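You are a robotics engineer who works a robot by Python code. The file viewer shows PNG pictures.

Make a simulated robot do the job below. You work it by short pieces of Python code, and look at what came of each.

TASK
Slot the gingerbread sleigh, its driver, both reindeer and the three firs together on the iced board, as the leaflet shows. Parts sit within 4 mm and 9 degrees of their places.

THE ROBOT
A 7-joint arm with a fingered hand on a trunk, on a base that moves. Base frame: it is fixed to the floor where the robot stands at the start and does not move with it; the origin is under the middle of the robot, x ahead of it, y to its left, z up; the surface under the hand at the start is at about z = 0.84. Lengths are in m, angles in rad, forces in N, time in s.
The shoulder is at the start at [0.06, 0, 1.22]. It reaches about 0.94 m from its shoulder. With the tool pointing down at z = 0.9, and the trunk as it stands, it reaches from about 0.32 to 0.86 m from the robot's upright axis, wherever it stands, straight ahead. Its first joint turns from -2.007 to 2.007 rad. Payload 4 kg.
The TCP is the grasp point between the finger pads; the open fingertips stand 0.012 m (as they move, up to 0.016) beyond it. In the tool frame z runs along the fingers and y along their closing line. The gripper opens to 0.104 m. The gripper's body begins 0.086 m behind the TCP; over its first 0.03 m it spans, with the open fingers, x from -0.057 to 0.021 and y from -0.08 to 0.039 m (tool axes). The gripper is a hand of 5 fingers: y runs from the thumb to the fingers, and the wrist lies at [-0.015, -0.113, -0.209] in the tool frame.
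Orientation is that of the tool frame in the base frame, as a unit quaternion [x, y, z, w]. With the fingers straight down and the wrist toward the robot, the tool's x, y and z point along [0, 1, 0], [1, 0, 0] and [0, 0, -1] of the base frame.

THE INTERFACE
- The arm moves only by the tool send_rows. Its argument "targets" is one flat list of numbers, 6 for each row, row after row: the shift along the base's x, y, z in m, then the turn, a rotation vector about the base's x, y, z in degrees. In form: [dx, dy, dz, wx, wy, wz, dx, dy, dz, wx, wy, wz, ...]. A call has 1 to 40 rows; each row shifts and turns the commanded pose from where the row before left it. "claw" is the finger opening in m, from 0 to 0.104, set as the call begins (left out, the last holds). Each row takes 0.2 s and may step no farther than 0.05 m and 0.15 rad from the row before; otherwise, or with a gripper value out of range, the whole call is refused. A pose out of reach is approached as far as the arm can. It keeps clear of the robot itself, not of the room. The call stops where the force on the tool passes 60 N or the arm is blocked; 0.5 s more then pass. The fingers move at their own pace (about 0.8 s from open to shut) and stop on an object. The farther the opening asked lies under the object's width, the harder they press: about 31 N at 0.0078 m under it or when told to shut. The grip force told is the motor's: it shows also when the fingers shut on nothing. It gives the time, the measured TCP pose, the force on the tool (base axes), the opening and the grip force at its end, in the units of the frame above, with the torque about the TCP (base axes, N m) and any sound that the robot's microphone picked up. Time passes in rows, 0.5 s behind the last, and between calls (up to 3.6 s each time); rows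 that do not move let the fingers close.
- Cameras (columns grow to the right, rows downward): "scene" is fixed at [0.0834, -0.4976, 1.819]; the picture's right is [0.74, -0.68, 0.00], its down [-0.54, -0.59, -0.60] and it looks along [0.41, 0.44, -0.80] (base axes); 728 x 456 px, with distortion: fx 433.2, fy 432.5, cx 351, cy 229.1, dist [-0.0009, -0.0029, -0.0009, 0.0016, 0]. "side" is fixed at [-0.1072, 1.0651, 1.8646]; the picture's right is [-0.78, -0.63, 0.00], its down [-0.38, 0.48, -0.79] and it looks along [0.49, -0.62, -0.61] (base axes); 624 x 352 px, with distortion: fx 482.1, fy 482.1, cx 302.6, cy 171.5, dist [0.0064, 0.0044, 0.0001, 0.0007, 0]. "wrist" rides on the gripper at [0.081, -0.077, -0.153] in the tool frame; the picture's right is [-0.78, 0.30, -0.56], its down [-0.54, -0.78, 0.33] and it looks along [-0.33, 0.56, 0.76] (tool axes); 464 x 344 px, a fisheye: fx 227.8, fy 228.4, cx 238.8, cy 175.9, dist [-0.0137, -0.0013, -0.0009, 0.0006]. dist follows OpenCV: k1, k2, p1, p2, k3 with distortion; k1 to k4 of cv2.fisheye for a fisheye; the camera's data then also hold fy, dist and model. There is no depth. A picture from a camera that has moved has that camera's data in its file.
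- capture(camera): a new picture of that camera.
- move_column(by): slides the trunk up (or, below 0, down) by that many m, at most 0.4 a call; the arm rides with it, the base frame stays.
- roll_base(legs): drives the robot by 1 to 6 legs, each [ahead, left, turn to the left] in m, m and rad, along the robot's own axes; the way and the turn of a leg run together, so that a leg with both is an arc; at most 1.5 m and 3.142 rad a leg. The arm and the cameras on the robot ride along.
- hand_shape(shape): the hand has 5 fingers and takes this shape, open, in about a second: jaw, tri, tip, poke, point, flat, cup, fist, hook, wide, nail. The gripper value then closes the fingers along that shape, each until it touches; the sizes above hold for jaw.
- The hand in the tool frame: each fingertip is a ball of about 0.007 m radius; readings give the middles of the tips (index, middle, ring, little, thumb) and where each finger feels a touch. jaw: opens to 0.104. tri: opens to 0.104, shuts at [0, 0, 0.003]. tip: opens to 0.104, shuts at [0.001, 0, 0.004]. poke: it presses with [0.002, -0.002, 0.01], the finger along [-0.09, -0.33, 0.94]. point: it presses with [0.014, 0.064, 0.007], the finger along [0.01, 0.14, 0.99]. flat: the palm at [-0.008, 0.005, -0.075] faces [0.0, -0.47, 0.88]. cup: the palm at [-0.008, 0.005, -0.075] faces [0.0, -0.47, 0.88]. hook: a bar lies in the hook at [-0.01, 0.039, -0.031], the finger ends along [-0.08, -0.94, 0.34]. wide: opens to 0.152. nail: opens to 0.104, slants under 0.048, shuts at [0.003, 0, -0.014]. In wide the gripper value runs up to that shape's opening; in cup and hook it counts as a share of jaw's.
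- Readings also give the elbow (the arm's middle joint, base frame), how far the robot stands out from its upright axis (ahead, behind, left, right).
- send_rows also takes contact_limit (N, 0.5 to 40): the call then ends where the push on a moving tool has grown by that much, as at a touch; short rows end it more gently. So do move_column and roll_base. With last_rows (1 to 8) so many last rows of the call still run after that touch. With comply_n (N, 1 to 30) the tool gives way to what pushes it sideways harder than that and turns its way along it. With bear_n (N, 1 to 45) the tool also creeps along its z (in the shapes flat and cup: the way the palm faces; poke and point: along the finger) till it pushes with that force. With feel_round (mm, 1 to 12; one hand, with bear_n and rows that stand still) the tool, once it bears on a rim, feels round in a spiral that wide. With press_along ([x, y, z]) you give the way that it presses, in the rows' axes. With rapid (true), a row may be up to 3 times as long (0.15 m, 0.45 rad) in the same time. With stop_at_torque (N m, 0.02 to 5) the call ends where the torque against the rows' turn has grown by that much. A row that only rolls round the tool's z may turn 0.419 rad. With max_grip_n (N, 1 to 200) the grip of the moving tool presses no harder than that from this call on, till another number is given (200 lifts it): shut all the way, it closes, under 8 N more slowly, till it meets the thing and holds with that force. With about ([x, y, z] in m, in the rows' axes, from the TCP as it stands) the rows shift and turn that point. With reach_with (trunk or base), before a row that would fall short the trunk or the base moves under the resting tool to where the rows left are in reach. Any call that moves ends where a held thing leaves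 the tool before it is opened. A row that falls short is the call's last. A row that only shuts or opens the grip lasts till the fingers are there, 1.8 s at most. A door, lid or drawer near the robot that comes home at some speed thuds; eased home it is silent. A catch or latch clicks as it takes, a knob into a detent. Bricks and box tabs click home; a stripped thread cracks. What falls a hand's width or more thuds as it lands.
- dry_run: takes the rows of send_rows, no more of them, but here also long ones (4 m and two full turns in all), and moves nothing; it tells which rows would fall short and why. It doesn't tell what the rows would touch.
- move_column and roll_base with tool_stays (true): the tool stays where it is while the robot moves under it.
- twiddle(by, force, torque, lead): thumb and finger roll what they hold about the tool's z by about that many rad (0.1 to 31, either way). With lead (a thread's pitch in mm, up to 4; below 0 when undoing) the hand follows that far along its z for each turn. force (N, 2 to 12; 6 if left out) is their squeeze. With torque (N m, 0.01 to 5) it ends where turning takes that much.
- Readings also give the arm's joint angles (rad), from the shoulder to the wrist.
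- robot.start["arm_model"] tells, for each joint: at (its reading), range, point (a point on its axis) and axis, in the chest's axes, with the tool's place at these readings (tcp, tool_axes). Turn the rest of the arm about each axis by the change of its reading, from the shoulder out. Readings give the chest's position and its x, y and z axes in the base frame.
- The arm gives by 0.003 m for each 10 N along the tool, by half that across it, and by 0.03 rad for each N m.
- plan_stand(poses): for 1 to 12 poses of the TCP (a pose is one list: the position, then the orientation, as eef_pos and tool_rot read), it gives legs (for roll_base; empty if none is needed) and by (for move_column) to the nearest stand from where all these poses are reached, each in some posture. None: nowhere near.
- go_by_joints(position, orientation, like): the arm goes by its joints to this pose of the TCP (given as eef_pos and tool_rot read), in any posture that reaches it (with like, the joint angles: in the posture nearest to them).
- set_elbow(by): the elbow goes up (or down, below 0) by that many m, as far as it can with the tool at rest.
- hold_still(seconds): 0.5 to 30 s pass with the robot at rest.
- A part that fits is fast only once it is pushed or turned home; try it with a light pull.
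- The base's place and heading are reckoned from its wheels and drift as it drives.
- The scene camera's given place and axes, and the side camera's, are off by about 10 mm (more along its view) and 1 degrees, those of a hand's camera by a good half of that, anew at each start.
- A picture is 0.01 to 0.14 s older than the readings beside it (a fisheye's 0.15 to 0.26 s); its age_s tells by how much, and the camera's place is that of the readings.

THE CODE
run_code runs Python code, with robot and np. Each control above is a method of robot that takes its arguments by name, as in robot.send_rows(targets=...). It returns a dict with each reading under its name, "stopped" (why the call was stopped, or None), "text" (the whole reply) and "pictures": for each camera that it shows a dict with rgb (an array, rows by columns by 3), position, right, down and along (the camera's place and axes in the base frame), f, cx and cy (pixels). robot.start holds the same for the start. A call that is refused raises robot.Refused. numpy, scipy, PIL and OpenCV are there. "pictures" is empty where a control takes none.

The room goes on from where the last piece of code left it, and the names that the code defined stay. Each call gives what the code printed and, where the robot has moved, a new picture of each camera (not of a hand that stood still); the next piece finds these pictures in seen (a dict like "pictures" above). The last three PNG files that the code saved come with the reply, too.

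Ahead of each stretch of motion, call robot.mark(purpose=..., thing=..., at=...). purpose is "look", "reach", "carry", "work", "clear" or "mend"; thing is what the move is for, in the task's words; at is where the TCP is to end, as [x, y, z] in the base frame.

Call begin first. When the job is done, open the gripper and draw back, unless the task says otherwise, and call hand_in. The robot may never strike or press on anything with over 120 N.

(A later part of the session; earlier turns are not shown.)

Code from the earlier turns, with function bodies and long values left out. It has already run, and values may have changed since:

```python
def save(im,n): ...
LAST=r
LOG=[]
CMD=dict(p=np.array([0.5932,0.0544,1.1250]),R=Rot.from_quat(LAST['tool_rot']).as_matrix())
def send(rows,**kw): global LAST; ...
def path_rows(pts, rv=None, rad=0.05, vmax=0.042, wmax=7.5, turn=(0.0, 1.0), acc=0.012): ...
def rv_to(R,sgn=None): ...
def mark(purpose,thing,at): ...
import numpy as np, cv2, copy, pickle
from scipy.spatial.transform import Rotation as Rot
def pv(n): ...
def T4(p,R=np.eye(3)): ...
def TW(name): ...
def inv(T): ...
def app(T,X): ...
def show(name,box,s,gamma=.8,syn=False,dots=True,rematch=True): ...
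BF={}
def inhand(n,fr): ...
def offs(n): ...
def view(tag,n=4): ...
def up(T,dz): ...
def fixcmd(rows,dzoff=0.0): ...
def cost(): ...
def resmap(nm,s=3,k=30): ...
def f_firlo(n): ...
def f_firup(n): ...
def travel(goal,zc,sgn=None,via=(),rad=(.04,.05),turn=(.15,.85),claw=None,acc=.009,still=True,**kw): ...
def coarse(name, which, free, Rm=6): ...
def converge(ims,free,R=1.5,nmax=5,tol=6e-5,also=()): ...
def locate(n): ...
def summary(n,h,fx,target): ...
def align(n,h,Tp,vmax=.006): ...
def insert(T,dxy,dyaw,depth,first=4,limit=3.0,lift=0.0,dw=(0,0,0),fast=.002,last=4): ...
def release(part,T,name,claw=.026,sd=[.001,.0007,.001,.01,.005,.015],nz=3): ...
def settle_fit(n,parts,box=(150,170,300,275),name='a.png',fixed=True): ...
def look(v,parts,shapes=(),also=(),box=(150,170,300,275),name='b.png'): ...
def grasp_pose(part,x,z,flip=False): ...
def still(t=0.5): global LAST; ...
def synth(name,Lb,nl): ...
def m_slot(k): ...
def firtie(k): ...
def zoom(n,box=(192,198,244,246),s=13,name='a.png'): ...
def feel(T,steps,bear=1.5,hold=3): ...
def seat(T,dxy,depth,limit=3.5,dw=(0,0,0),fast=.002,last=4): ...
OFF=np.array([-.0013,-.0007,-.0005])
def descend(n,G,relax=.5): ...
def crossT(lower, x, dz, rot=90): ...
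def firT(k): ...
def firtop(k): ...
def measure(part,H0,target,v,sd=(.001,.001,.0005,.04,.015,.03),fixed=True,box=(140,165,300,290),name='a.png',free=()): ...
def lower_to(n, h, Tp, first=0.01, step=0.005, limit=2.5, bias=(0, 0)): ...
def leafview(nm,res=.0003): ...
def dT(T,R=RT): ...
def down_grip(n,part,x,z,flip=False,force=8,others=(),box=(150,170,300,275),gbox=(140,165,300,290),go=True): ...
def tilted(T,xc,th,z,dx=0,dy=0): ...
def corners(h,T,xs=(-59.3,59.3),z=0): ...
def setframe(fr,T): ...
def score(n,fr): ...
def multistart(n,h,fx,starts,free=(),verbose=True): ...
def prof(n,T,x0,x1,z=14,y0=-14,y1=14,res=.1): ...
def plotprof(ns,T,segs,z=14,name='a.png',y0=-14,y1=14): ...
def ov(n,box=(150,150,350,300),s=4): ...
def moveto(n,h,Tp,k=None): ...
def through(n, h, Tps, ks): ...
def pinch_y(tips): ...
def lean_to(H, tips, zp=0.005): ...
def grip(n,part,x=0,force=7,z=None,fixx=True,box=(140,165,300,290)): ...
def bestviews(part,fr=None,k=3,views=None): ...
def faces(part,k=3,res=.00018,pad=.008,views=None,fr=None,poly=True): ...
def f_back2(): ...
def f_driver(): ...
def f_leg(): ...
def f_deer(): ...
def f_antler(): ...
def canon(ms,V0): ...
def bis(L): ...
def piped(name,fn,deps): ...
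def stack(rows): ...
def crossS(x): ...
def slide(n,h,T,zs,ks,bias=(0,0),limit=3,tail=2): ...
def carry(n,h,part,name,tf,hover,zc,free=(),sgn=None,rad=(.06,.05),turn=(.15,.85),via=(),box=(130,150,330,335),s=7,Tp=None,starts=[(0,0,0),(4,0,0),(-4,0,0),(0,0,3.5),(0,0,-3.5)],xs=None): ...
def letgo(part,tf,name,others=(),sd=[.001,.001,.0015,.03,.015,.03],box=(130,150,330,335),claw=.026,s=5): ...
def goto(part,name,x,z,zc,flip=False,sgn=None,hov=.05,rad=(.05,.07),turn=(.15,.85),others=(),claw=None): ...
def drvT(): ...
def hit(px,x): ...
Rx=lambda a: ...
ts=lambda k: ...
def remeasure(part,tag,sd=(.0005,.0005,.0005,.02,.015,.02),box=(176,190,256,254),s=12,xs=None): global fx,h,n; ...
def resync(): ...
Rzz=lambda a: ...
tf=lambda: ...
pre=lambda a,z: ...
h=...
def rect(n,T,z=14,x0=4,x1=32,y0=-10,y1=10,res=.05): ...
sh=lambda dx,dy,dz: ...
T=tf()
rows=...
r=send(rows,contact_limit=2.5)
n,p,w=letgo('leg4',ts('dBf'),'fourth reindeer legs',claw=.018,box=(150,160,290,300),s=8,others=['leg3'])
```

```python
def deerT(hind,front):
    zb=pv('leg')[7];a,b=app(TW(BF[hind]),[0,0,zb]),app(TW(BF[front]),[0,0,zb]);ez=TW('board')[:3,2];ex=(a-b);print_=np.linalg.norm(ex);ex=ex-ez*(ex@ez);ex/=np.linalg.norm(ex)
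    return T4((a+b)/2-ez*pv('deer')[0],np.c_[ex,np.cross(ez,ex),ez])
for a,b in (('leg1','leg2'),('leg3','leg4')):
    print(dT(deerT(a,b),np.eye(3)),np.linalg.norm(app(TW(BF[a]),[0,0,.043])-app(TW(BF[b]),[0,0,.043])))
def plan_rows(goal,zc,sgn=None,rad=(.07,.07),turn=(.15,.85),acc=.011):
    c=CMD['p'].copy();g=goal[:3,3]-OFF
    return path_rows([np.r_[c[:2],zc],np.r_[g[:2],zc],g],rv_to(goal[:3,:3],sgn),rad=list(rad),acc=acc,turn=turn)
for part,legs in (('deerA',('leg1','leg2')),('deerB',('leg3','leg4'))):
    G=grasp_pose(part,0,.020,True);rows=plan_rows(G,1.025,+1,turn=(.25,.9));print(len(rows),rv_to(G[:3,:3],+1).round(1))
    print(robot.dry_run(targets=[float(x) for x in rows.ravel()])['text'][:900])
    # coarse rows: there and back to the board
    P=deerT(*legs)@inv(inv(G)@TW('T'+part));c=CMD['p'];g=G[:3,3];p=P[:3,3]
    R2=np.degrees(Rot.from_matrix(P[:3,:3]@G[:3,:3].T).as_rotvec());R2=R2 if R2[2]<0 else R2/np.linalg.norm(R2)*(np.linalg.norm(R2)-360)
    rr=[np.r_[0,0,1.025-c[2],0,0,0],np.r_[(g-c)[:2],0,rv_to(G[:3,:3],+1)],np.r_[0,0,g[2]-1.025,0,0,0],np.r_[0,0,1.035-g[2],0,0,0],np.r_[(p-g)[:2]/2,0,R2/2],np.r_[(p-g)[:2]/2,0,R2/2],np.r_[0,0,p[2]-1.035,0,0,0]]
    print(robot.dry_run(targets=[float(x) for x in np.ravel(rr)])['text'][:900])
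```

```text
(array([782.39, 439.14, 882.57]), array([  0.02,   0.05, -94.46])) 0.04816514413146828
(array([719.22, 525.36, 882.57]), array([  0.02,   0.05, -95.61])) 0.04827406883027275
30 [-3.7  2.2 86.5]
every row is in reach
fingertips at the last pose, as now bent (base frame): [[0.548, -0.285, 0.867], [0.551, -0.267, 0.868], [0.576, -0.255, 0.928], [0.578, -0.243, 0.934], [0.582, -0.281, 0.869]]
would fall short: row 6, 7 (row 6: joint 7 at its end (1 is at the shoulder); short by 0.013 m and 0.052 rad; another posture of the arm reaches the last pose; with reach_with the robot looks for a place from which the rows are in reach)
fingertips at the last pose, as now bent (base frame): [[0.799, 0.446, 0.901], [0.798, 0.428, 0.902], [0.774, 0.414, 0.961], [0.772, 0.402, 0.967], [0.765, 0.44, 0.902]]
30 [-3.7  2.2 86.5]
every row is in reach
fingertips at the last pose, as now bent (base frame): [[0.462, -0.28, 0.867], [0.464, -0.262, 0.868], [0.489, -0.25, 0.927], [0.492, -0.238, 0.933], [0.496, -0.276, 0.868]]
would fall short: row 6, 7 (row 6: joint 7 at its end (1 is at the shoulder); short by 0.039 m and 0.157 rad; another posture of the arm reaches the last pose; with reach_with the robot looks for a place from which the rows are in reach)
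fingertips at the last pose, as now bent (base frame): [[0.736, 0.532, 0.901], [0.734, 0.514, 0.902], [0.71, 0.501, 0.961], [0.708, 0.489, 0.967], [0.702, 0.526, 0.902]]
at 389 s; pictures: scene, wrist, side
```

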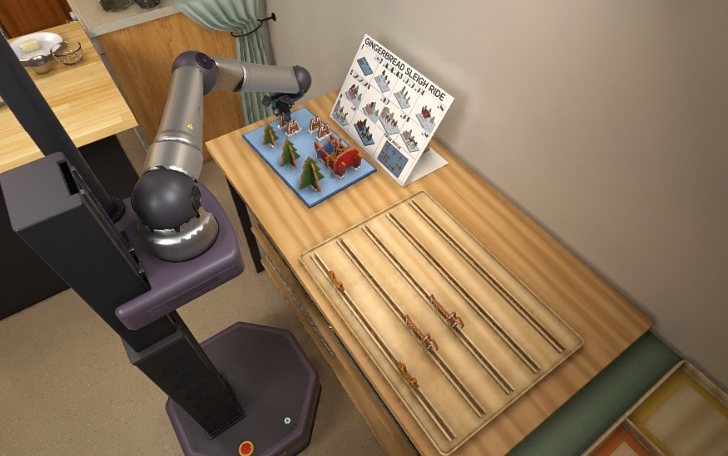

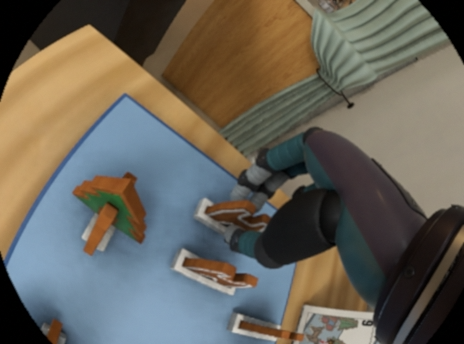

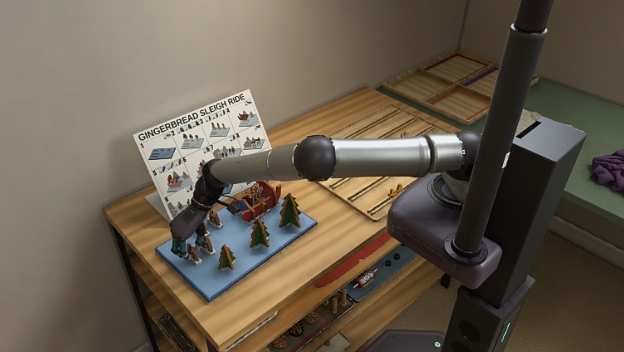

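```python
am=robot.start['arm_model'];print(am)
prev=None
for i,l in enumerate(LOG):
    p=np.array(l['p']);j=np.array(l['j'])
    if prev is None or np.linalg.norm(p-prev)>.1:
        R=Rot.from_quat(l['q']).as_matrix();print(i,p.round(3),'yaw %.0f'%np.degrees(np.arctan2(R[1,1],R[0,1])),j.round(2))
    prev=p
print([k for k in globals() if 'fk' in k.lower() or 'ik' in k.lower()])
```

```text
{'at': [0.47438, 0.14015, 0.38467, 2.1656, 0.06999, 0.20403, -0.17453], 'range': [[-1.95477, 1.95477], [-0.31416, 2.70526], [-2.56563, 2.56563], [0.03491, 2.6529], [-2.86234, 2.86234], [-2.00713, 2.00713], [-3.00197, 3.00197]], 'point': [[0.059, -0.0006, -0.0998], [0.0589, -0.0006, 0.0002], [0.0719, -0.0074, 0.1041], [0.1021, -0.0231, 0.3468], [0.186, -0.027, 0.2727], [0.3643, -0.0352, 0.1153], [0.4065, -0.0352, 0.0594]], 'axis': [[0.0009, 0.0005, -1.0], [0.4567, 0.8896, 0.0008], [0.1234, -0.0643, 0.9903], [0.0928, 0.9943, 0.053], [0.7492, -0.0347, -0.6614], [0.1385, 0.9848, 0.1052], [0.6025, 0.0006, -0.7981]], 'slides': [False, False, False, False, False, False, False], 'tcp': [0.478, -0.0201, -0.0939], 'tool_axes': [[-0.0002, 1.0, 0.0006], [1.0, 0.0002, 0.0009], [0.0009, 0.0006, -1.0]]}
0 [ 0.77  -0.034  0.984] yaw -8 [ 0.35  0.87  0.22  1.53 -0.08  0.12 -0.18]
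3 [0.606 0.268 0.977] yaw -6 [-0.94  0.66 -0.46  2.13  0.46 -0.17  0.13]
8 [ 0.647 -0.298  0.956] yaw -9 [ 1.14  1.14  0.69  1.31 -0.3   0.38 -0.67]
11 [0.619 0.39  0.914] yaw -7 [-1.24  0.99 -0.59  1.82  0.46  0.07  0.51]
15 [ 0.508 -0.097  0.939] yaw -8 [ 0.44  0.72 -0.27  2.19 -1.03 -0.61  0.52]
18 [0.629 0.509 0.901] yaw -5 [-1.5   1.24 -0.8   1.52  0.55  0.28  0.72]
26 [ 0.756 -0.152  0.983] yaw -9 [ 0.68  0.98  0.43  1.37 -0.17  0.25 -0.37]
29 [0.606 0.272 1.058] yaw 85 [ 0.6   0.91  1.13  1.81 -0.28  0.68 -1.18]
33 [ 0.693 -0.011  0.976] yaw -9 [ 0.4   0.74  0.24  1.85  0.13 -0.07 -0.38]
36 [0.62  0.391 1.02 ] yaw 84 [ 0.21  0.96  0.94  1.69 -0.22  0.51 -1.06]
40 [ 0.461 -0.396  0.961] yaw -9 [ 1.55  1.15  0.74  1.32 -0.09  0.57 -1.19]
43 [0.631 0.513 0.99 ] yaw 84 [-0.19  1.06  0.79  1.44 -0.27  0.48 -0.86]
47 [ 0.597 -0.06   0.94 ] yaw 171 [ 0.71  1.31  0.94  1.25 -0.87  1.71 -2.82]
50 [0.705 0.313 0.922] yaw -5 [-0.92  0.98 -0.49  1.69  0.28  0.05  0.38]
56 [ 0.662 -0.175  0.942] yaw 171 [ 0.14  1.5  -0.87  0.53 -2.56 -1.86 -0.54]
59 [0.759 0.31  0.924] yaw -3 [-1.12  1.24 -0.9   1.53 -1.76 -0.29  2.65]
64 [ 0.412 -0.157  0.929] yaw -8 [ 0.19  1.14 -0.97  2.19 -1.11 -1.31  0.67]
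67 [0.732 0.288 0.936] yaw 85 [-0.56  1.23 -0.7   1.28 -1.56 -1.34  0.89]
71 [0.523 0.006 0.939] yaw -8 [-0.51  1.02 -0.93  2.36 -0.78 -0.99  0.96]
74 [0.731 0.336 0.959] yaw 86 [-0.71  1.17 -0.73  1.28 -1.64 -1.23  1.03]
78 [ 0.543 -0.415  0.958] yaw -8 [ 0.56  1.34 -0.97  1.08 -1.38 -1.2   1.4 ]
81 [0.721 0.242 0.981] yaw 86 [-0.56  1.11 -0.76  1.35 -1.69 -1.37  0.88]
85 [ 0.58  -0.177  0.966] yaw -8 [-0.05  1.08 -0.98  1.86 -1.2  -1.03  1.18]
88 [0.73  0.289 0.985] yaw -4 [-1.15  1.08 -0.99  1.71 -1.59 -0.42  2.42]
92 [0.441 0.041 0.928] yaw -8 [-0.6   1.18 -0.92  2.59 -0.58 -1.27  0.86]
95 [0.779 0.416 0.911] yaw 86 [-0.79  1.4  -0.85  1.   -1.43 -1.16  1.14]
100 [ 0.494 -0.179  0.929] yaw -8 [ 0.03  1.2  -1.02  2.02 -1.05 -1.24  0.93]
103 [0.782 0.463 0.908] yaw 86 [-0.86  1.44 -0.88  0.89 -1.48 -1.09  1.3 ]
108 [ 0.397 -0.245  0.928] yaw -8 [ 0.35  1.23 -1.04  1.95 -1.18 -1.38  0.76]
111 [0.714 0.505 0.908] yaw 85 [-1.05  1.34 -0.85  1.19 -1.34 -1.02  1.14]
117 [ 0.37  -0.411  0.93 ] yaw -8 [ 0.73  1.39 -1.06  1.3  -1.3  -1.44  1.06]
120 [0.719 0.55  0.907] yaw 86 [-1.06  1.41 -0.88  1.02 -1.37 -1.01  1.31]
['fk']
at 389 s; pictures: none, as the robot has not moved
```

```python
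from scipy.optimize import least_squares
AT=np.array(am['at']);PT=np.array(am['point']);AX=np.array(am['axis']);AX/=np.linalg.norm(AX,axis=1)[:,None];RG=np.array(am['range'])
T0=T4(am['tcp'],np.array(am['tool_axes']).T)
CH=T4(LAST['chest position'],np.array(LAST['chest axes']).T)
def fk7(j,dz=0):
    M=np.eye(4);el=None
    for i in range(7):
        R=Rot.from_rotvec(AX[i]*(j[i]-AT[i])).as_matrix();M=M@T4(PT[i]-R@PT[i],R)
        if i==3: el=app(up(CH,dz)@M,PT[3])
    return up(CH,dz)@M@T0,el
Tn,el=fk7(LAST['joint angles']);print(Tn[:3,3],LAST['eef_pos'],el,LAST['elbow'])
def ik7(T,j0,j3,dz=0):
    def f(x):
        j=np.r_[x[:2],j3,x[2:]];A,_=fk7(j,dz);return np.r_[(A[:3,3]-T[:3,3])*3,Rot.from_matrix(A[:3,:3]@T[:3,:3].T).as_rotvec()]
    s=least_squares(f,np.delete(j0,2));j=np.r_[s.x[:2],j3,s.x[2:]];return j,np.linalg.norm(s.fun),fk7(j,dz)[1]
PL={}
for part,legs in (('deerA',('leg1','leg2')),('deerB',('leg3','leg4'))):
    G=grasp_pose(part,0,.020,True);P=deerT(*legs)@inv(inv(G)@TW('T'+part));PL[part]=(G,P);print(part)
    for j3 in (-1.3,-1.0,-.7,-.4,0,.4,.8):
        j,e,el=ik7(P,np.array([-.5+j3*.7,1.2,j3,1.5,-2,-.4,2.8]),j3);print('  place',j.round(2),round(e,4),el.round(2))
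    for j3 in (-1.0,-.5,0,.5,1):
        j,e,el=ik7(G,np.array([.4+j3*.4,1.3,j3,.8,-2.6,-1.8,-.5]),j3);print('  pick',j.round(2),round(e,4),el.round(2))
```

```text
[0.7206634  0.55131659 0.88682869] [0.7209, 0.5517, 0.8863] [0.4068994  0.39989014 1.26148199] [0.4061, 0.3968, 1.2617]
deerA
  place [-1.27  1.61 -1.3   1.19 -1.65 -0.66  3.18] 0.0 [0.33 0.45 1.21]
  place [-1.19  1.43 -1.    1.19 -2.04 -0.47  3.28] 0.0 [0.35 0.44 1.27]
  place [-1.06  1.29 -0.7   1.19 -2.61 -0.33  3.6 ] 0.0 [0.38 0.4  1.32]
  place [-0.91  1.21 -0.4   1.19 -3.38 -0.3   4.14] 0.0 [0.42 0.36 1.35]
  place [-0.69  1.16  0.    1.19 -4.14 -0.43  4.63] 0.0 [0.46 0.3  1.36]
  place [-0.47  1.21  0.4   1.19 -1.44  0.63  1.63] 0.0 [0.49 0.24 1.35]
  place [-0.27  1.33  0.8   1.19 -1.77  0.86  1.61] 0.0 [0.52 0.18 1.3 ]
  pick [ 0.28  1.61 -1.    0.65 -2.48 -1.65 -0.78] 0.0 [ 0.5  -0.01  1.21]
  pick [ 0.4   1.5  -0.5   0.65 -2.97 -1.59 -0.62] 0.0 [ 0.48 -0.04  1.25]
  pick [ 0.56  1.46  0.    0.65 -3.46 -1.6  -0.46] 0.0 [ 0.45 -0.09  1.26]
  pick [ 0.71  1.5   0.5   0.65 -3.93 -1.68 -0.32] 0.0 [ 0.41 -0.13  1.25]
  pick [ 0.84  1.61  1.    0.65 -4.41 -1.83 -0.24] 0.0 [ 0.38 -0.15  1.21]
deerB
  place [-1.45  1.61 -1.3   1.17 -1.86 -0.68  3.51] 0.0 [0.27 0.47 1.21]
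  place [-1.37  1.43 -1.    1.17 -2.3  -0.51  3.69] 0.0 [0.3  0.46 1.27]
  place [-1.25  1.3  -0.7   1.17 -2.89 -0.42  4.03] 0.0 [0.33 0.44 1.32]
  place [-1.1   1.21 -0.4   1.17 -3.52 -0.43  4.45] 0.0 [0.37 0.4  1.35]
  place [-0.88  1.17  0.    1.17 -1.    0.56  1.65] 0.0 [0.42 0.35 1.36]
  place [-0.66  1.21  0.4   1.17 -1.41  0.76  1.77] 0.0 [0.47 0.3  1.35]
  place [-0.46  1.34  0.8   1.17 -1.75  0.98  1.76] 0.0 [0.5  0.24 1.3 ]
  pick [ 0.18  1.52 -1.    1.09 -2.5  -1.42 -0.97] 0.0 [0.51 0.02 1.24]
  pick [ 0.39  1.33 -0.5   1.09 -3.02 -1.32 -0.71] 0.0 [ 0.48 -0.04  1.31]
  pick [ 0.65  1.27  0.    1.09 -3.51 -1.35 -0.45] 0.0 [ 0.42 -0.1   1.33]
  pick [ 0.9   1.33  0.5   1.09 -3.97 -1.5  -0.23] 0.0 [ 0.35 -0.16  1.31]
  pick [ 1.11  1.52  1.    1.09 -4.44 -1.74 -0.1 ] 0.0 [ 0.29 -0.2   1.24]
at 389 s; pictures: none, as the robot has not moved
```

```python
for part in ('deerA','deerB'):
    G,P=PL[part];print(part)
    for a in (-20,-12,12,20):
        Pp=P@T4([0,0,0],Rot.from_euler('y',a,degrees=True).as_matrix())
        for j3 in (-1.2,-.9):
            j,e,el=ik7(Pp,np.array([-.5+j3*.7,1.2,j3,1.5,-2,-.4,2.8]),j3);print('  pitch',a,j.round(2),round(e,4),el.round(2))
    for dz in (.08,.16):
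        for j3 in (-1.2,-.9):
            j,e,el=ik7(P,np.array([-.5+j3*.7,1.2,j3,1.5,-2,-.4,2.8]),j3,dz);print('  trunk',dz,j.round(2),round(e,4),el.round(2))
    A=G.copy();A[2,3]=.97;B=P.copy();B[2,3]=1.0
    ja,_,_=ik7(A,np.array([.3,1.5,-.9,.8,-2.6,-1.8,-.7]),-.9)
    for j3 in (-.4,0,.3):
        jb,e,_=ik7(B,np.array([-.8+j3*.5,1.1,j3,1.3,-1,.5,1.5]),j3);print(' from',ja.round(2),'to',jb.round(2),round(e,4))
        for t in np.linspace(0,1,9):
            M,el=fk7(ja+(jb-ja)*t);print('    ',M[:3,3].round(3),'tilt %.0f'%np.degrees(np.arccos(-M[2,2])),'yaw %.0f'%np.degrees(np.arctan2(M[1,1],M[0,1])))
```

```text
deerA
  pitch -20 [-1.22  1.59 -1.2   0.92 -2.42 -0.77  3.64] 0.0 [0.35 0.44 1.21]
  pitch -20 [-1.15  1.47 -0.9   0.92 -2.86 -0.7   3.84] 0.0 [0.37 0.43 1.26]
  pitch -12 [-1.24  1.57 -1.2   1.04 -2.2  -0.67  3.5 ] 0.0 [0.34 0.45 1.22]
  pitch -12 [-1.16  1.42 -0.9   1.04 -2.67 -0.56  3.72] 0.0 [0.36 0.43 1.27]
  pitch 12 [-1.24  1.55 -1.2   1.29 -1.29 -0.61  2.86] 0.0 [0.34 0.45 1.23]
  pitch 12 [-1.13  1.37 -0.9   1.29 -1.52 -0.4   2.79] 0.0 [0.37 0.42 1.29]
  pitch 20 [-1.22  1.57 -1.2   1.35 -1.02 -0.68  2.69] 0.0 [0.35 0.44 1.22]
  pitch 20 [-1.11  1.37 -0.9   1.35 -1.14 -0.48  2.49] 0.0 [0.38 0.42 1.29]
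  trunk 0.08 [-1.22  1.72 -1.2   1.08 -1.68 -0.53  3.24] 0.0 [0.35 0.44 1.25]
  trunk 0.08 [-1.13  1.56 -0.9   1.08 -2.1  -0.36  3.38] 0.0 [0.37 0.43 1.31]
  trunk 0.16 [-1.15  1.88 -1.2   0.9  -1.71 -0.46  3.4 ] 0.0 [0.36 0.42 1.28]
  trunk 0.16 [-1.08  1.75 -0.9   0.9  -2.17 -0.31  3.54] 0.0 [0.39 0.41 1.32]
 from [ 0.26  1.4  -0.9   0.77 -2.67 -1.71 -0.81] to [-0.92  1.01 -0.4   1.24 -0.18  0.42  0.87] 0.0
code186:15: RuntimeWarning: invalid value encountered in arccos
  M,el=fk7(ja+(jb-ja)*t);print('    ',M[:3,3].round(3),'tilt %.0f'%np.degrees(np.arccos(-M[2,2])),'yaw %.0f'%np.degrees(np.arctan2(M[1,1],M[0,1])))
     [ 0.563 -0.278  0.97 ] tilt nan yaw 171
     [ 0.706 -0.203  0.947] tilt 24 yaw 165
     [ 0.833 -0.106  0.962] tilt 45 yaw 143
     [ 0.923 -0.005  1.001] tilt 59 yaw 107
     [0.972 0.089 1.041] tilt 64 yaw 80
     [0.98  0.173 1.063] tilt 57 yaw 61
     [0.951 0.255 1.059] tilt 43 yaw 40
     [0.886 0.343 1.032] tilt 23 yaw 16
     [0.782 0.439 1.   ] tilt nan yaw -4
 from [ 0.26  1.4  -0.9   0.77 -2.67 -1.71 -0.81] to [-0.69  0.98  0.    1.24 -0.79  0.52  1.25] 0.0
     [ 0.563 -0.278  0.97 ] tilt nan yaw 171
     [ 0.693 -0.214  0.942] tilt 23 yaw 163
     [ 0.81  -0.127  0.946] tilt 41 yaw 142
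     [ 0.897 -0.029  0.972] tilt 53 yaw 108
     [0.947 0.068 1.002] tilt 56 yaw 80
     [0.96  0.162 1.022] tilt 49 yaw 60
     [0.937 0.255 1.025] tilt 35 yaw 40
     [0.878 0.349 1.015] tilt 18 yaw 16
     [0.782 0.439 1.   ] tilt nan yaw -4
 from [ 0.26  1.4  -0.9   0.77 -2.67 -1.71 -0.81] to [-0.52  1.    0.3   1.24 -1.13  0.64  1.4 ] 0.0
     [ 0.563 -0.278  0.97 ] tilt nan yaw 171
     [ 0.685 -0.22   0.934] tilt 22 yaw 163
     [ 0.798 -0.137  0.93 ] tilt 40 yaw 141
     [ 0.884 -0.043  0.947] tilt 51 yaw 107
     [0.934 0.055 0.972] tilt 52 yaw 80
     [0.949 0.153 0.992] tilt 45 yaw 59
     [0.928 0.251 1.   ] tilt 32 yaw 38
     [0.873 0.348 1.001] tilt 16 yaw 16
     [0.782 0.439 1.   ] tilt nan yaw -4
deerB
  pitch -20 [-1.35  1.6  -1.2   0.84 -2.52 -0.92  3.87] 0.0 [0.3  0.46 1.21]
  pitch -20 [-1.29  1.49 -0.9   0.84 -2.92 -0.87  4.02] 0.0 [0.32 0.45 1.25]
  pitch -12 [-1.4   1.57 -1.2   0.99 -2.35 -0.78  3.78] 0.0 [0.29 0.47 1.22]
  pitch -12 [-1.32  1.44 -0.9   0.99 -2.79 -0.7   3.98] 0.0 [0.31 0.46 1.27]
  pitch 12 [-1.45  1.55 -1.2   1.32 -1.5  -0.55  3.2 ] 0.0 [0.27 0.47 1.23]
  pitch 12 [-1.34  1.36 -0.9   1.32 -1.83 -0.33  3.25] 0.0 [0.31 0.45 1.3 ]
  pitch 20 [-1.45  1.57 -1.2   1.39 -1.15 -0.58  2.96] 0.0 [0.27 0.47 1.22]
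  pitch 20 [-1.33  1.36 -0.9   1.39 -1.27 -0.35  2.77] 0.0 [0.31 0.45 1.29]
  trunk 0.08 [-1.4   1.72 -1.2   1.07 -1.92 -0.56  3.63] 0.0 [0.29 0.46 1.25]
  trunk 0.08 [-1.31  1.56 -0.9   1.07 -2.42 -0.42  3.84] 0.0 [0.32 0.46 1.3 ]
  trunk 0.16 [-1.34  1.88 -1.2   0.89 -1.98 -0.51  3.8 ] 0.0 [0.3  0.45 1.28]
  trunk 0.16 [-1.26  1.75 -0.9   0.89 -2.49 -0.39  4.01] 0.0 [0.33 0.45 1.32]
 from [ 0.2   1.26 -0.9   1.17 -2.74 -1.47 -0.95] to [-1.11  1.02 -0.4   1.22 -0.32  0.54  1.16] 0.0
     [ 0.478 -0.274  0.97 ] tilt nan yaw 171
     [ 0.637 -0.216  0.943] tilt 25 yaw 165
     [ 0.775 -0.125  0.952] tilt 45 yaw 146
     [ 0.873 -0.017  0.982] tilt 59 yaw 107
     [0.924 0.096 1.015] tilt 62 yaw 75
     [0.931 0.207 1.035] tilt 55 yaw 57
     [0.899 0.315 1.036] tilt 40 yaw 38
     [0.828 0.423 1.021] tilt 21 yaw 15
     [0.719 0.525 1.   ] tilt nan yaw -6
 from [ 0.2   1.26 -0.9   1.17 -2.74 -1.47 -0.95] to [-0.88  0.98  0.    1.22 -0.84  0.64  1.46] 0.0
     [ 0.478 -0.274  0.97 ] tilt nan yaw 171
     [ 0.626 -0.22   0.935] tilt 23 yaw 165
     [ 0.758 -0.131  0.934] tilt 42 yaw 146
     [ 0.853 -0.023  0.953] tilt 54 yaw 109
     [0.905 0.093 0.979] tilt 56 yaw 78
     [0.915 0.209 0.999] tilt 49 yaw 58
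     [0.886 0.322 1.007] tilt 35 yaw 38
     [0.821 0.43  1.005] tilt 17 yaw 16
     [0.719 0.525 1.   ] tilt nan yaw -6
 from [ 0.2   1.26 -0.9   1.17 -2.74 -1.47 -0.95] to [-0.71  1.    0.3   1.22 -1.14  0.77  1.58] 0.0
     [ 0.478 -0.274  0.97 ] tilt nan yaw 171
     [ 0.62  -0.221  0.926] tilt 23 yaw 165
     [ 0.748 -0.134  0.916] tilt 41 yaw 146
     [ 0.842 -0.025  0.929] tilt 52 yaw 110
     [0.894 0.092 0.951] tilt 54 yaw 79
     [0.905 0.21  0.971] tilt 46 yaw 58
     [0.879 0.325 0.984] tilt 32 yaw 38
     [0.816 0.432 0.993] tilt 16 yaw 16
     [0.719 0.525 1.   ] tilt nan yaw -6
at 389 s; pictures: none, as the robot has not moved
```

```python
def coarse_rows(c,Rc,goal,zc,sgn,k=6,turn=(0,1)):
    g=goal[:3,3];v=np.degrees(Rot.from_matrix(goal[:3,:3]@Rc.T).as_rotvec())
    if np.sign(v[2])!=sgn: a=np.linalg.norm(v);v=v/a*(a-360)
    f=np.clip((np.linspace(0,1,k+1)-turn[0])/(turn[1]-turn[0]),0,1)
    return [np.r_[0,0,zc-c[2],0,0,0]]+[np.r_[(g-c)[:2]/k,0,v*d] for d in np.diff(f)]+[np.r_[0,0,g[2]-zc,0,0,0]]
def dr(rows): return robot.dry_run(targets=[float(x) for x in np.ravel(rows)])['text'].split('\nfingertips')[0]
for part in ('deerA','deerB'):
    G=PL[part][0];P=PL['deerA'][1]
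    for turn in ((0,1),(0,.8),(.2,1)):
        r1=coarse_rows(CMD['p'],CMD['R'],G,1.025,-1,turn=turn);r2=coarse_rows(G[:3,3],G[:3,:3],P,1.035,+1)
        print(part,turn,'|',dr(r1),'|',dr(r1+r2))
```

```text
deerA (0, 1) | every row is in reach | every row is in reach
deerA (0, 0.8) | every row is in reach | every row is in reach
deerA (0.2, 1) | every row is in reach | every row is in reach
deerB (0, 1) | every row is in reach | every row is in reach
deerB (0, 0.8) | every row is in reach | every row is in reach
deerB (0.2, 1) | every row is in reach | every row is in reach
at 389 s; pictures: scene, wrist, side
```

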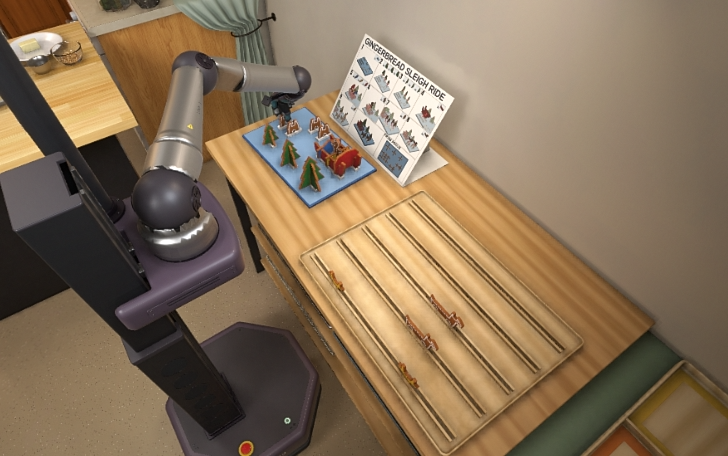

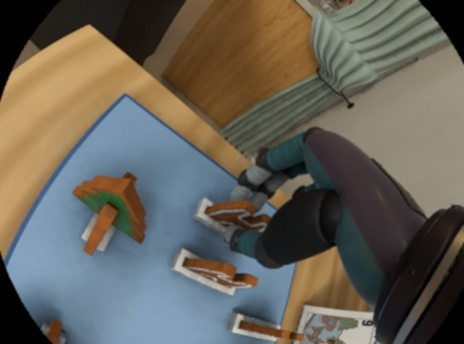

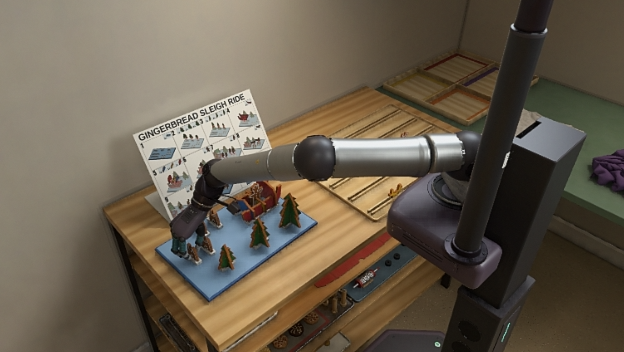

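```python
def travel2(goal,zc,sgn,zfree,rad=(.06,.06),nmax=39,claw=None,wmax=8.45,zend=None,go=True):
    # a long turn spread evenly over the rows that lie above zfree (and above zend at the end)
    c=CMD['p'].copy();g=goal[:3,3]-OFF;rv=rv_to(goal[:3,:3],sgn);ang=np.linalg.norm(rv);best=None
    for vmax in np.arange(.042,.015,-.0005):
        rows=path_rows([np.r_[c[:2],zc],np.r_[g[:2],zc],g],None,rad=list(rad),vmax=vmax,acc=.011);N=len(rows)
        if N>nmax: break
        Z=c[2]+np.r_[0,np.cumsum(rows[:,2])];i0=int(np.argmax(Z>=zfree));i1=N if zend is None else int(np.where(Z>=zend)[0][-1]);m=i1-i0
        k=np.arange(m)+.5;w=np.minimum(1,np.minimum(k,m-k)/1.5);w=w/w.sum()
        if w.max()*ang<=wmax: rows[i0:i1,3:]=w[:,None]*rv;best=rows;break
    assert best is not None,'too many rows'
    rows=np.vstack([best,np.zeros((min(2,40-len(best)),6))]);print('rows',len(rows),'turn',rv.round(1),'from row',i0,'to',i1,'max step',np.linalg.norm(rows[:,:3],axis=1).max().round(3))
    d=dr(rows);print(d)
    if not d.startswith('every row'): raise RuntimeError('reach')
    if go: return send(rows,**({} if claw is None else dict(claw=claw)))
    return rows
G=grasp_pose('deerA',0,.020,True)
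rows=travel2(up(G,.06),1.02,-1,.92,go=False);print((np.c_[CMD['p']+np.cumsum(rows[:,:3],0),np.cumsum(rows[:,5])]).round(3)[[0,1,2,3,4,5,6,8,10,14,20,26,30,32,33,34,35,36,37]])
```

```text
rows 39 turn [  11.6   -6.9 -273. ] from row 3 to 37 max step 0.03
every row is in reach
[[   0.721    0.552    0.892    0.   ]
 [   0.721    0.552    0.908    0.   ]
 [   0.721    0.552    0.935    0.   ]
 [   0.721    0.552    0.965   -2.786]
 [   0.72     0.545    0.993  -11.143]
 [   0.716    0.524    1.014  -19.501]
 [   0.71     0.496    1.02   -27.858]
 [   0.699    0.438    1.02   -44.574]
 [   0.688    0.379    1.02   -61.289]
 [   0.666    0.262    1.02   -94.719]
 [   0.633    0.086    1.02  -144.864]
 [   0.6     -0.089    1.02  -195.009]
 [   0.578   -0.206    1.02  -228.44 ]
 [   0.568   -0.262    1.006 -245.155]
 [   0.565   -0.275    0.981 -253.512]
 [   0.565   -0.278    0.954 -261.87 ]
 [   0.565   -0.278    0.938 -270.227]
 [   0.565   -0.278    0.933 -273.013]
 [   0.565   -0.278    0.933 -273.013]]
at 389 s; pictures: scene, wrist, side
```

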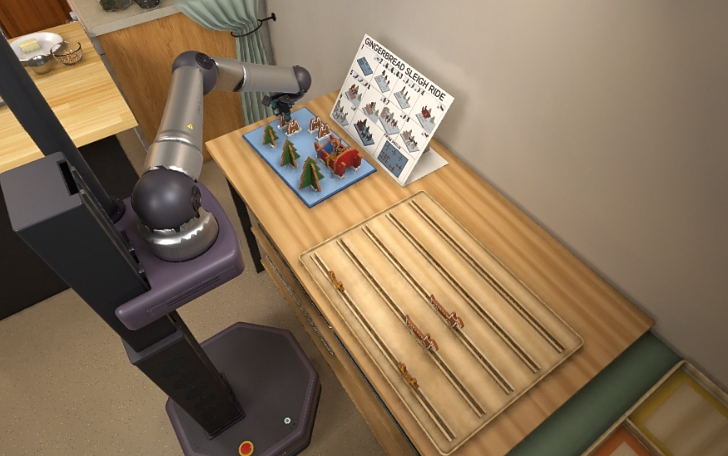

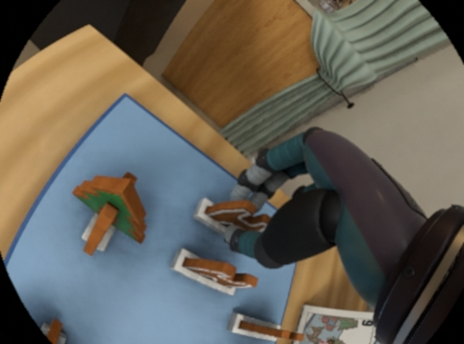

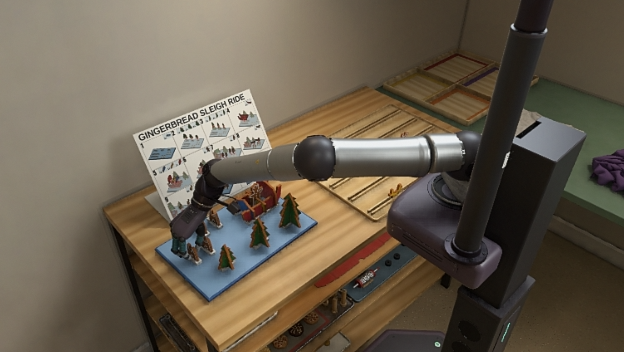

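```python
mark('reach','first reindeer body',G[:3,3]);r=travel2(up(G,.06),1.035,-1,.92,claw=.025)
v=view('over deerA');n=look(v,['deerA','deerB'],name=None);save(show(n,(130,130,340,310),5,gamma=.7,rematch=False),'b.png');print(LAST['elbow'])
```

```text
rows 39 turn [  11.6   -6.9 -273. ] from row 3 to 37 max step 0.031
every row is in reach
t 398.6 stop None p [ 0.5658 -0.2789  0.9326] meas-cmd mm [ 1.2 -1.2  0. ] deg [ 0.4  -0.11  0.54] F [0.5, -0.2, 0.4] T [0.03, 0.01, 0.0] gap 0.0249 grip 0.1
    mean force: [-0.01, -0.25, -0.12]
    fingertips: [[0.0093, 0.0192, 0.0045], [-0.0086, 0.0201, 0.004], [-0.0253, -0.0071, -0.0551], [-0.036, -0.0077, -0.0615], [0.0002, -0.0201, 0.0032]]
    joint angles: [0.368, 1.368, -0.525, 0.749, 0.155, 1.625, 2.473]
    joints allow a turn about the tool's z of: [0.698, -6.283]
w135 tray:1674/0.18 deer:102/0.18 deer:126/0.18 antler:88/0.21
true-cmd (array([0.42, 1.6 , 0.6 ]), array([ 0.45, -0.31,  0.45]))
TdeerA [-3.6  0.1  0.  -0.7  0.  -0. ] +- [0.1 0.1 0.  3.7 0.  2.1]
TdeerB [-3.4  0.   0.   1.6  0.  -0.7] +- [0.1 0.1 0.  3.8 0.  2.5]
[0.4788, -0.0321, 1.2939]
at 399 s; pictures: scene, wrist, side, b.png
```

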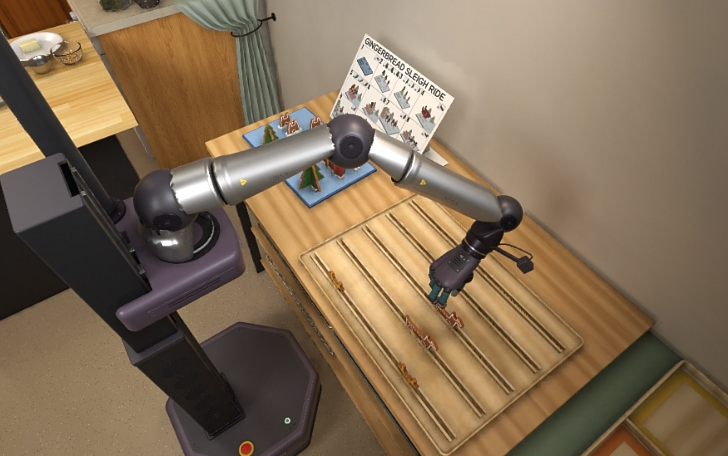

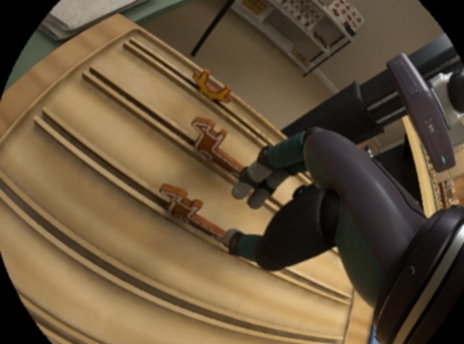

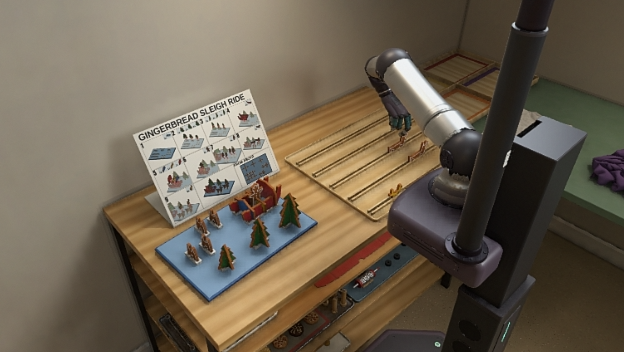

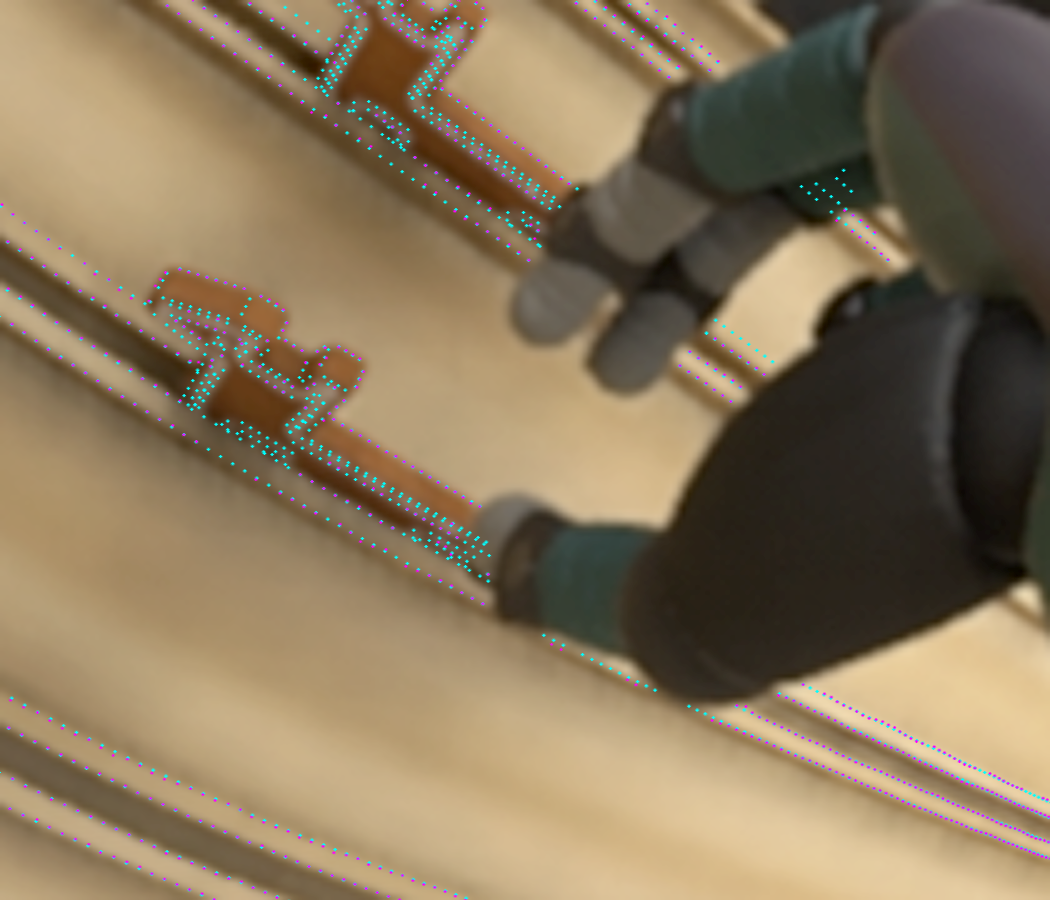

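```python
n,h,fx=down_grip(n,'deerA',0,.020,flip=True,force=10,box=(140,160,300,285),gbox=(140,160,300,285))
```

```text
down [ -1.3  -1.5 -61.1] [-0.45  0.31 -0.53]
t 400.3 stop None p [ 0.5645 -0.2785  0.8686] meas-cmd mm [ 1.2  0.7 -2.8] deg [ 0.55 -0.07  0.5 ] F [-0.2, 0.4, -0.4] T [0.0, 0.0, 0.01] gap 0.0249 grip 0.0
    mean force: [-0.08, 0.02, 0.01]
    fingertips: [[0.0093, 0.0192, 0.0045], [-0.0086, 0.0201, 0.004], [-0.0253, -0.0071, -0.0551], [-0.036, -0.0077, -0.0615], [0.0002, -0.0201, 0.0032]]
    joint angles: [0.391, 1.503, -0.511, 0.656, 0.176, 1.588, 2.52]
    joints allow a turn about the tool's z of: [0.524, -6.283]
w136 tray:1446/0.23 deer:273/0.27 deer:238/0.29 antler:142/0.28
true-cmd (array([ 0.58,  3.91, -1.04]), array([ 0.57, -0.11,  0.5 ]))
TdeerA [-3.6  0.1  0.   5.   0.  -2.4] +- [0.1 0.1 0.  2.5 0.  1.3]
grip point in tool [ 3.5 -0.1  2. ] [0.05 0.06 0.19]
at 400 s; pictures: scene, wrist, side, b.png
```

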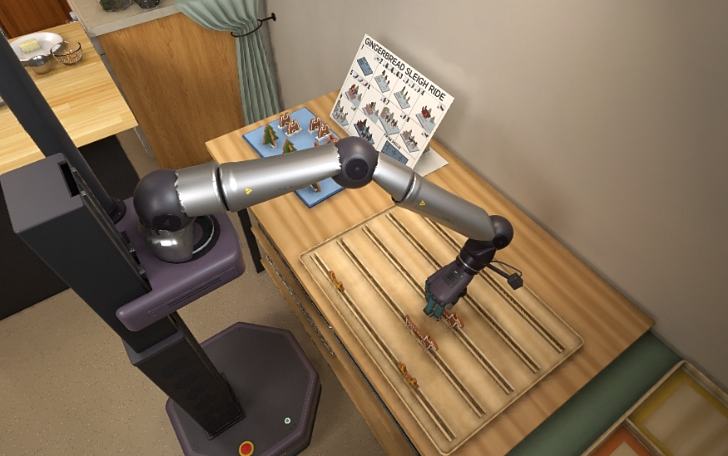

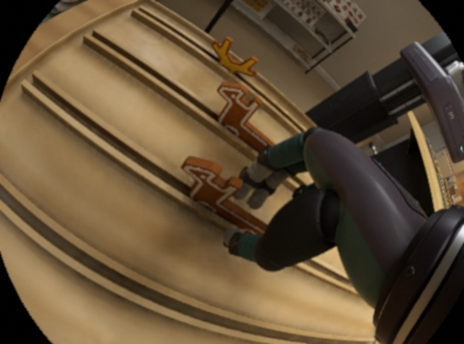

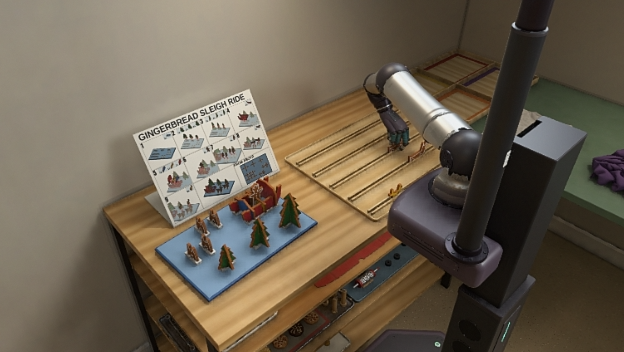

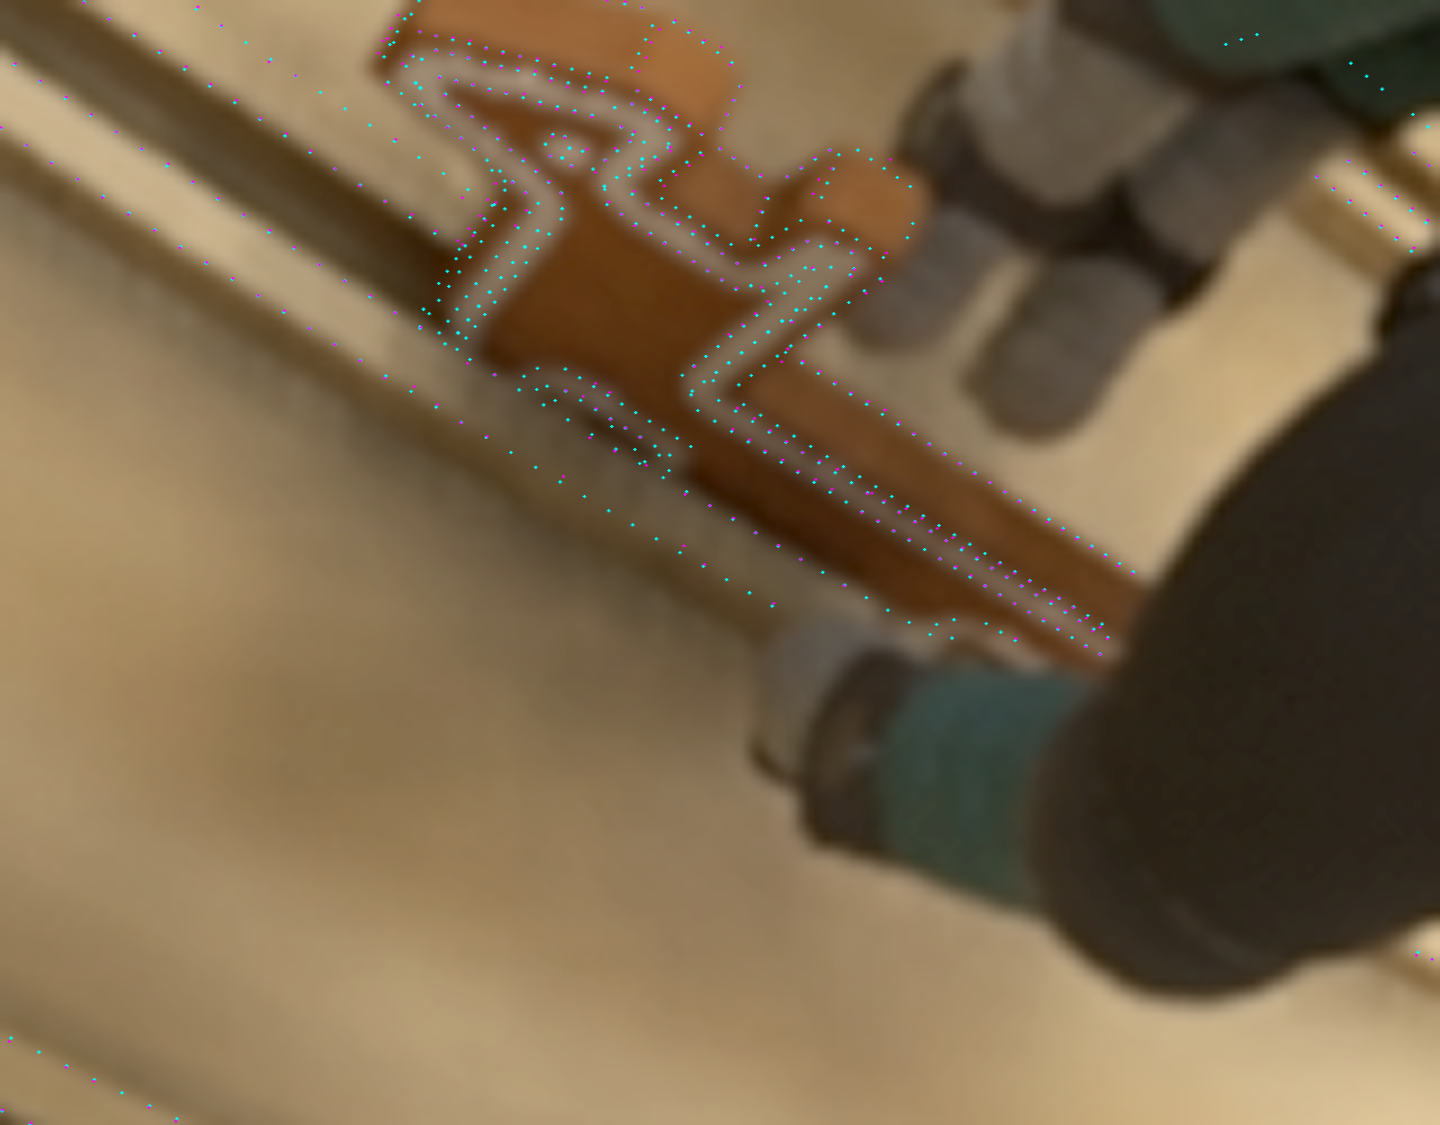

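```python
n,h,fx=grip(n,'deerA',0,10,z=.020,box=(140,150,300,275))
```

```text
shift [-0.5 -3.5  1.6]
t 402.1 stop None p [ 0.5627 -0.283   0.8707] meas-cmd mm [-0.1 -0.3 -2.4] deg [0.48 0.01 0.5 ] F [-0.4, -0.6, 1.1] T [-0.02, 0.02, -0.03] gap 0.0002 grip 9.9
    mean force: [-0.57, 0.1, 0.5]
    fingertips: [[0.0101, 0.0074, 0.005], [-0.0083, 0.0093, 0.0043], [-0.0249, -0.007, -0.0589], [-0.0355, -0.0074, -0.0651], [0.0001, -0.0094, 0.0034]]
    touch: [[0.0092, 0.0026, 0.0043], [-0.0096, 0.0032, 0.0031], -, -, [0.0, -0.0042, 0.0032]]
    joint angles: [0.4, 1.508, -0.513, 0.637, 0.175, 1.599, 2.517]
    joints allow a turn about the tool's z of: [0.524, -6.283]
w137 tray:1432/0.24 deer:233/0.29 antler:136/0.23 deer:173/0.24
held (array([ 0.1 ,  0.21, 22.05]), array([-1.65,  0.51, -0.55])) +- [0.2 0.2 0.4 4.5 3.7 3.3]
tips in part [[-10.1, 7.8, 16.7], [8.3, 9.5, 17.6], [-0.3, -9.1, 18.9]]
true-cmd (array([ 1.05,  3.55, -2.04]), array([ 0.58, -0.13,  0.48]))
at 402 s; pictures: scene, wrist, side, a.png
```

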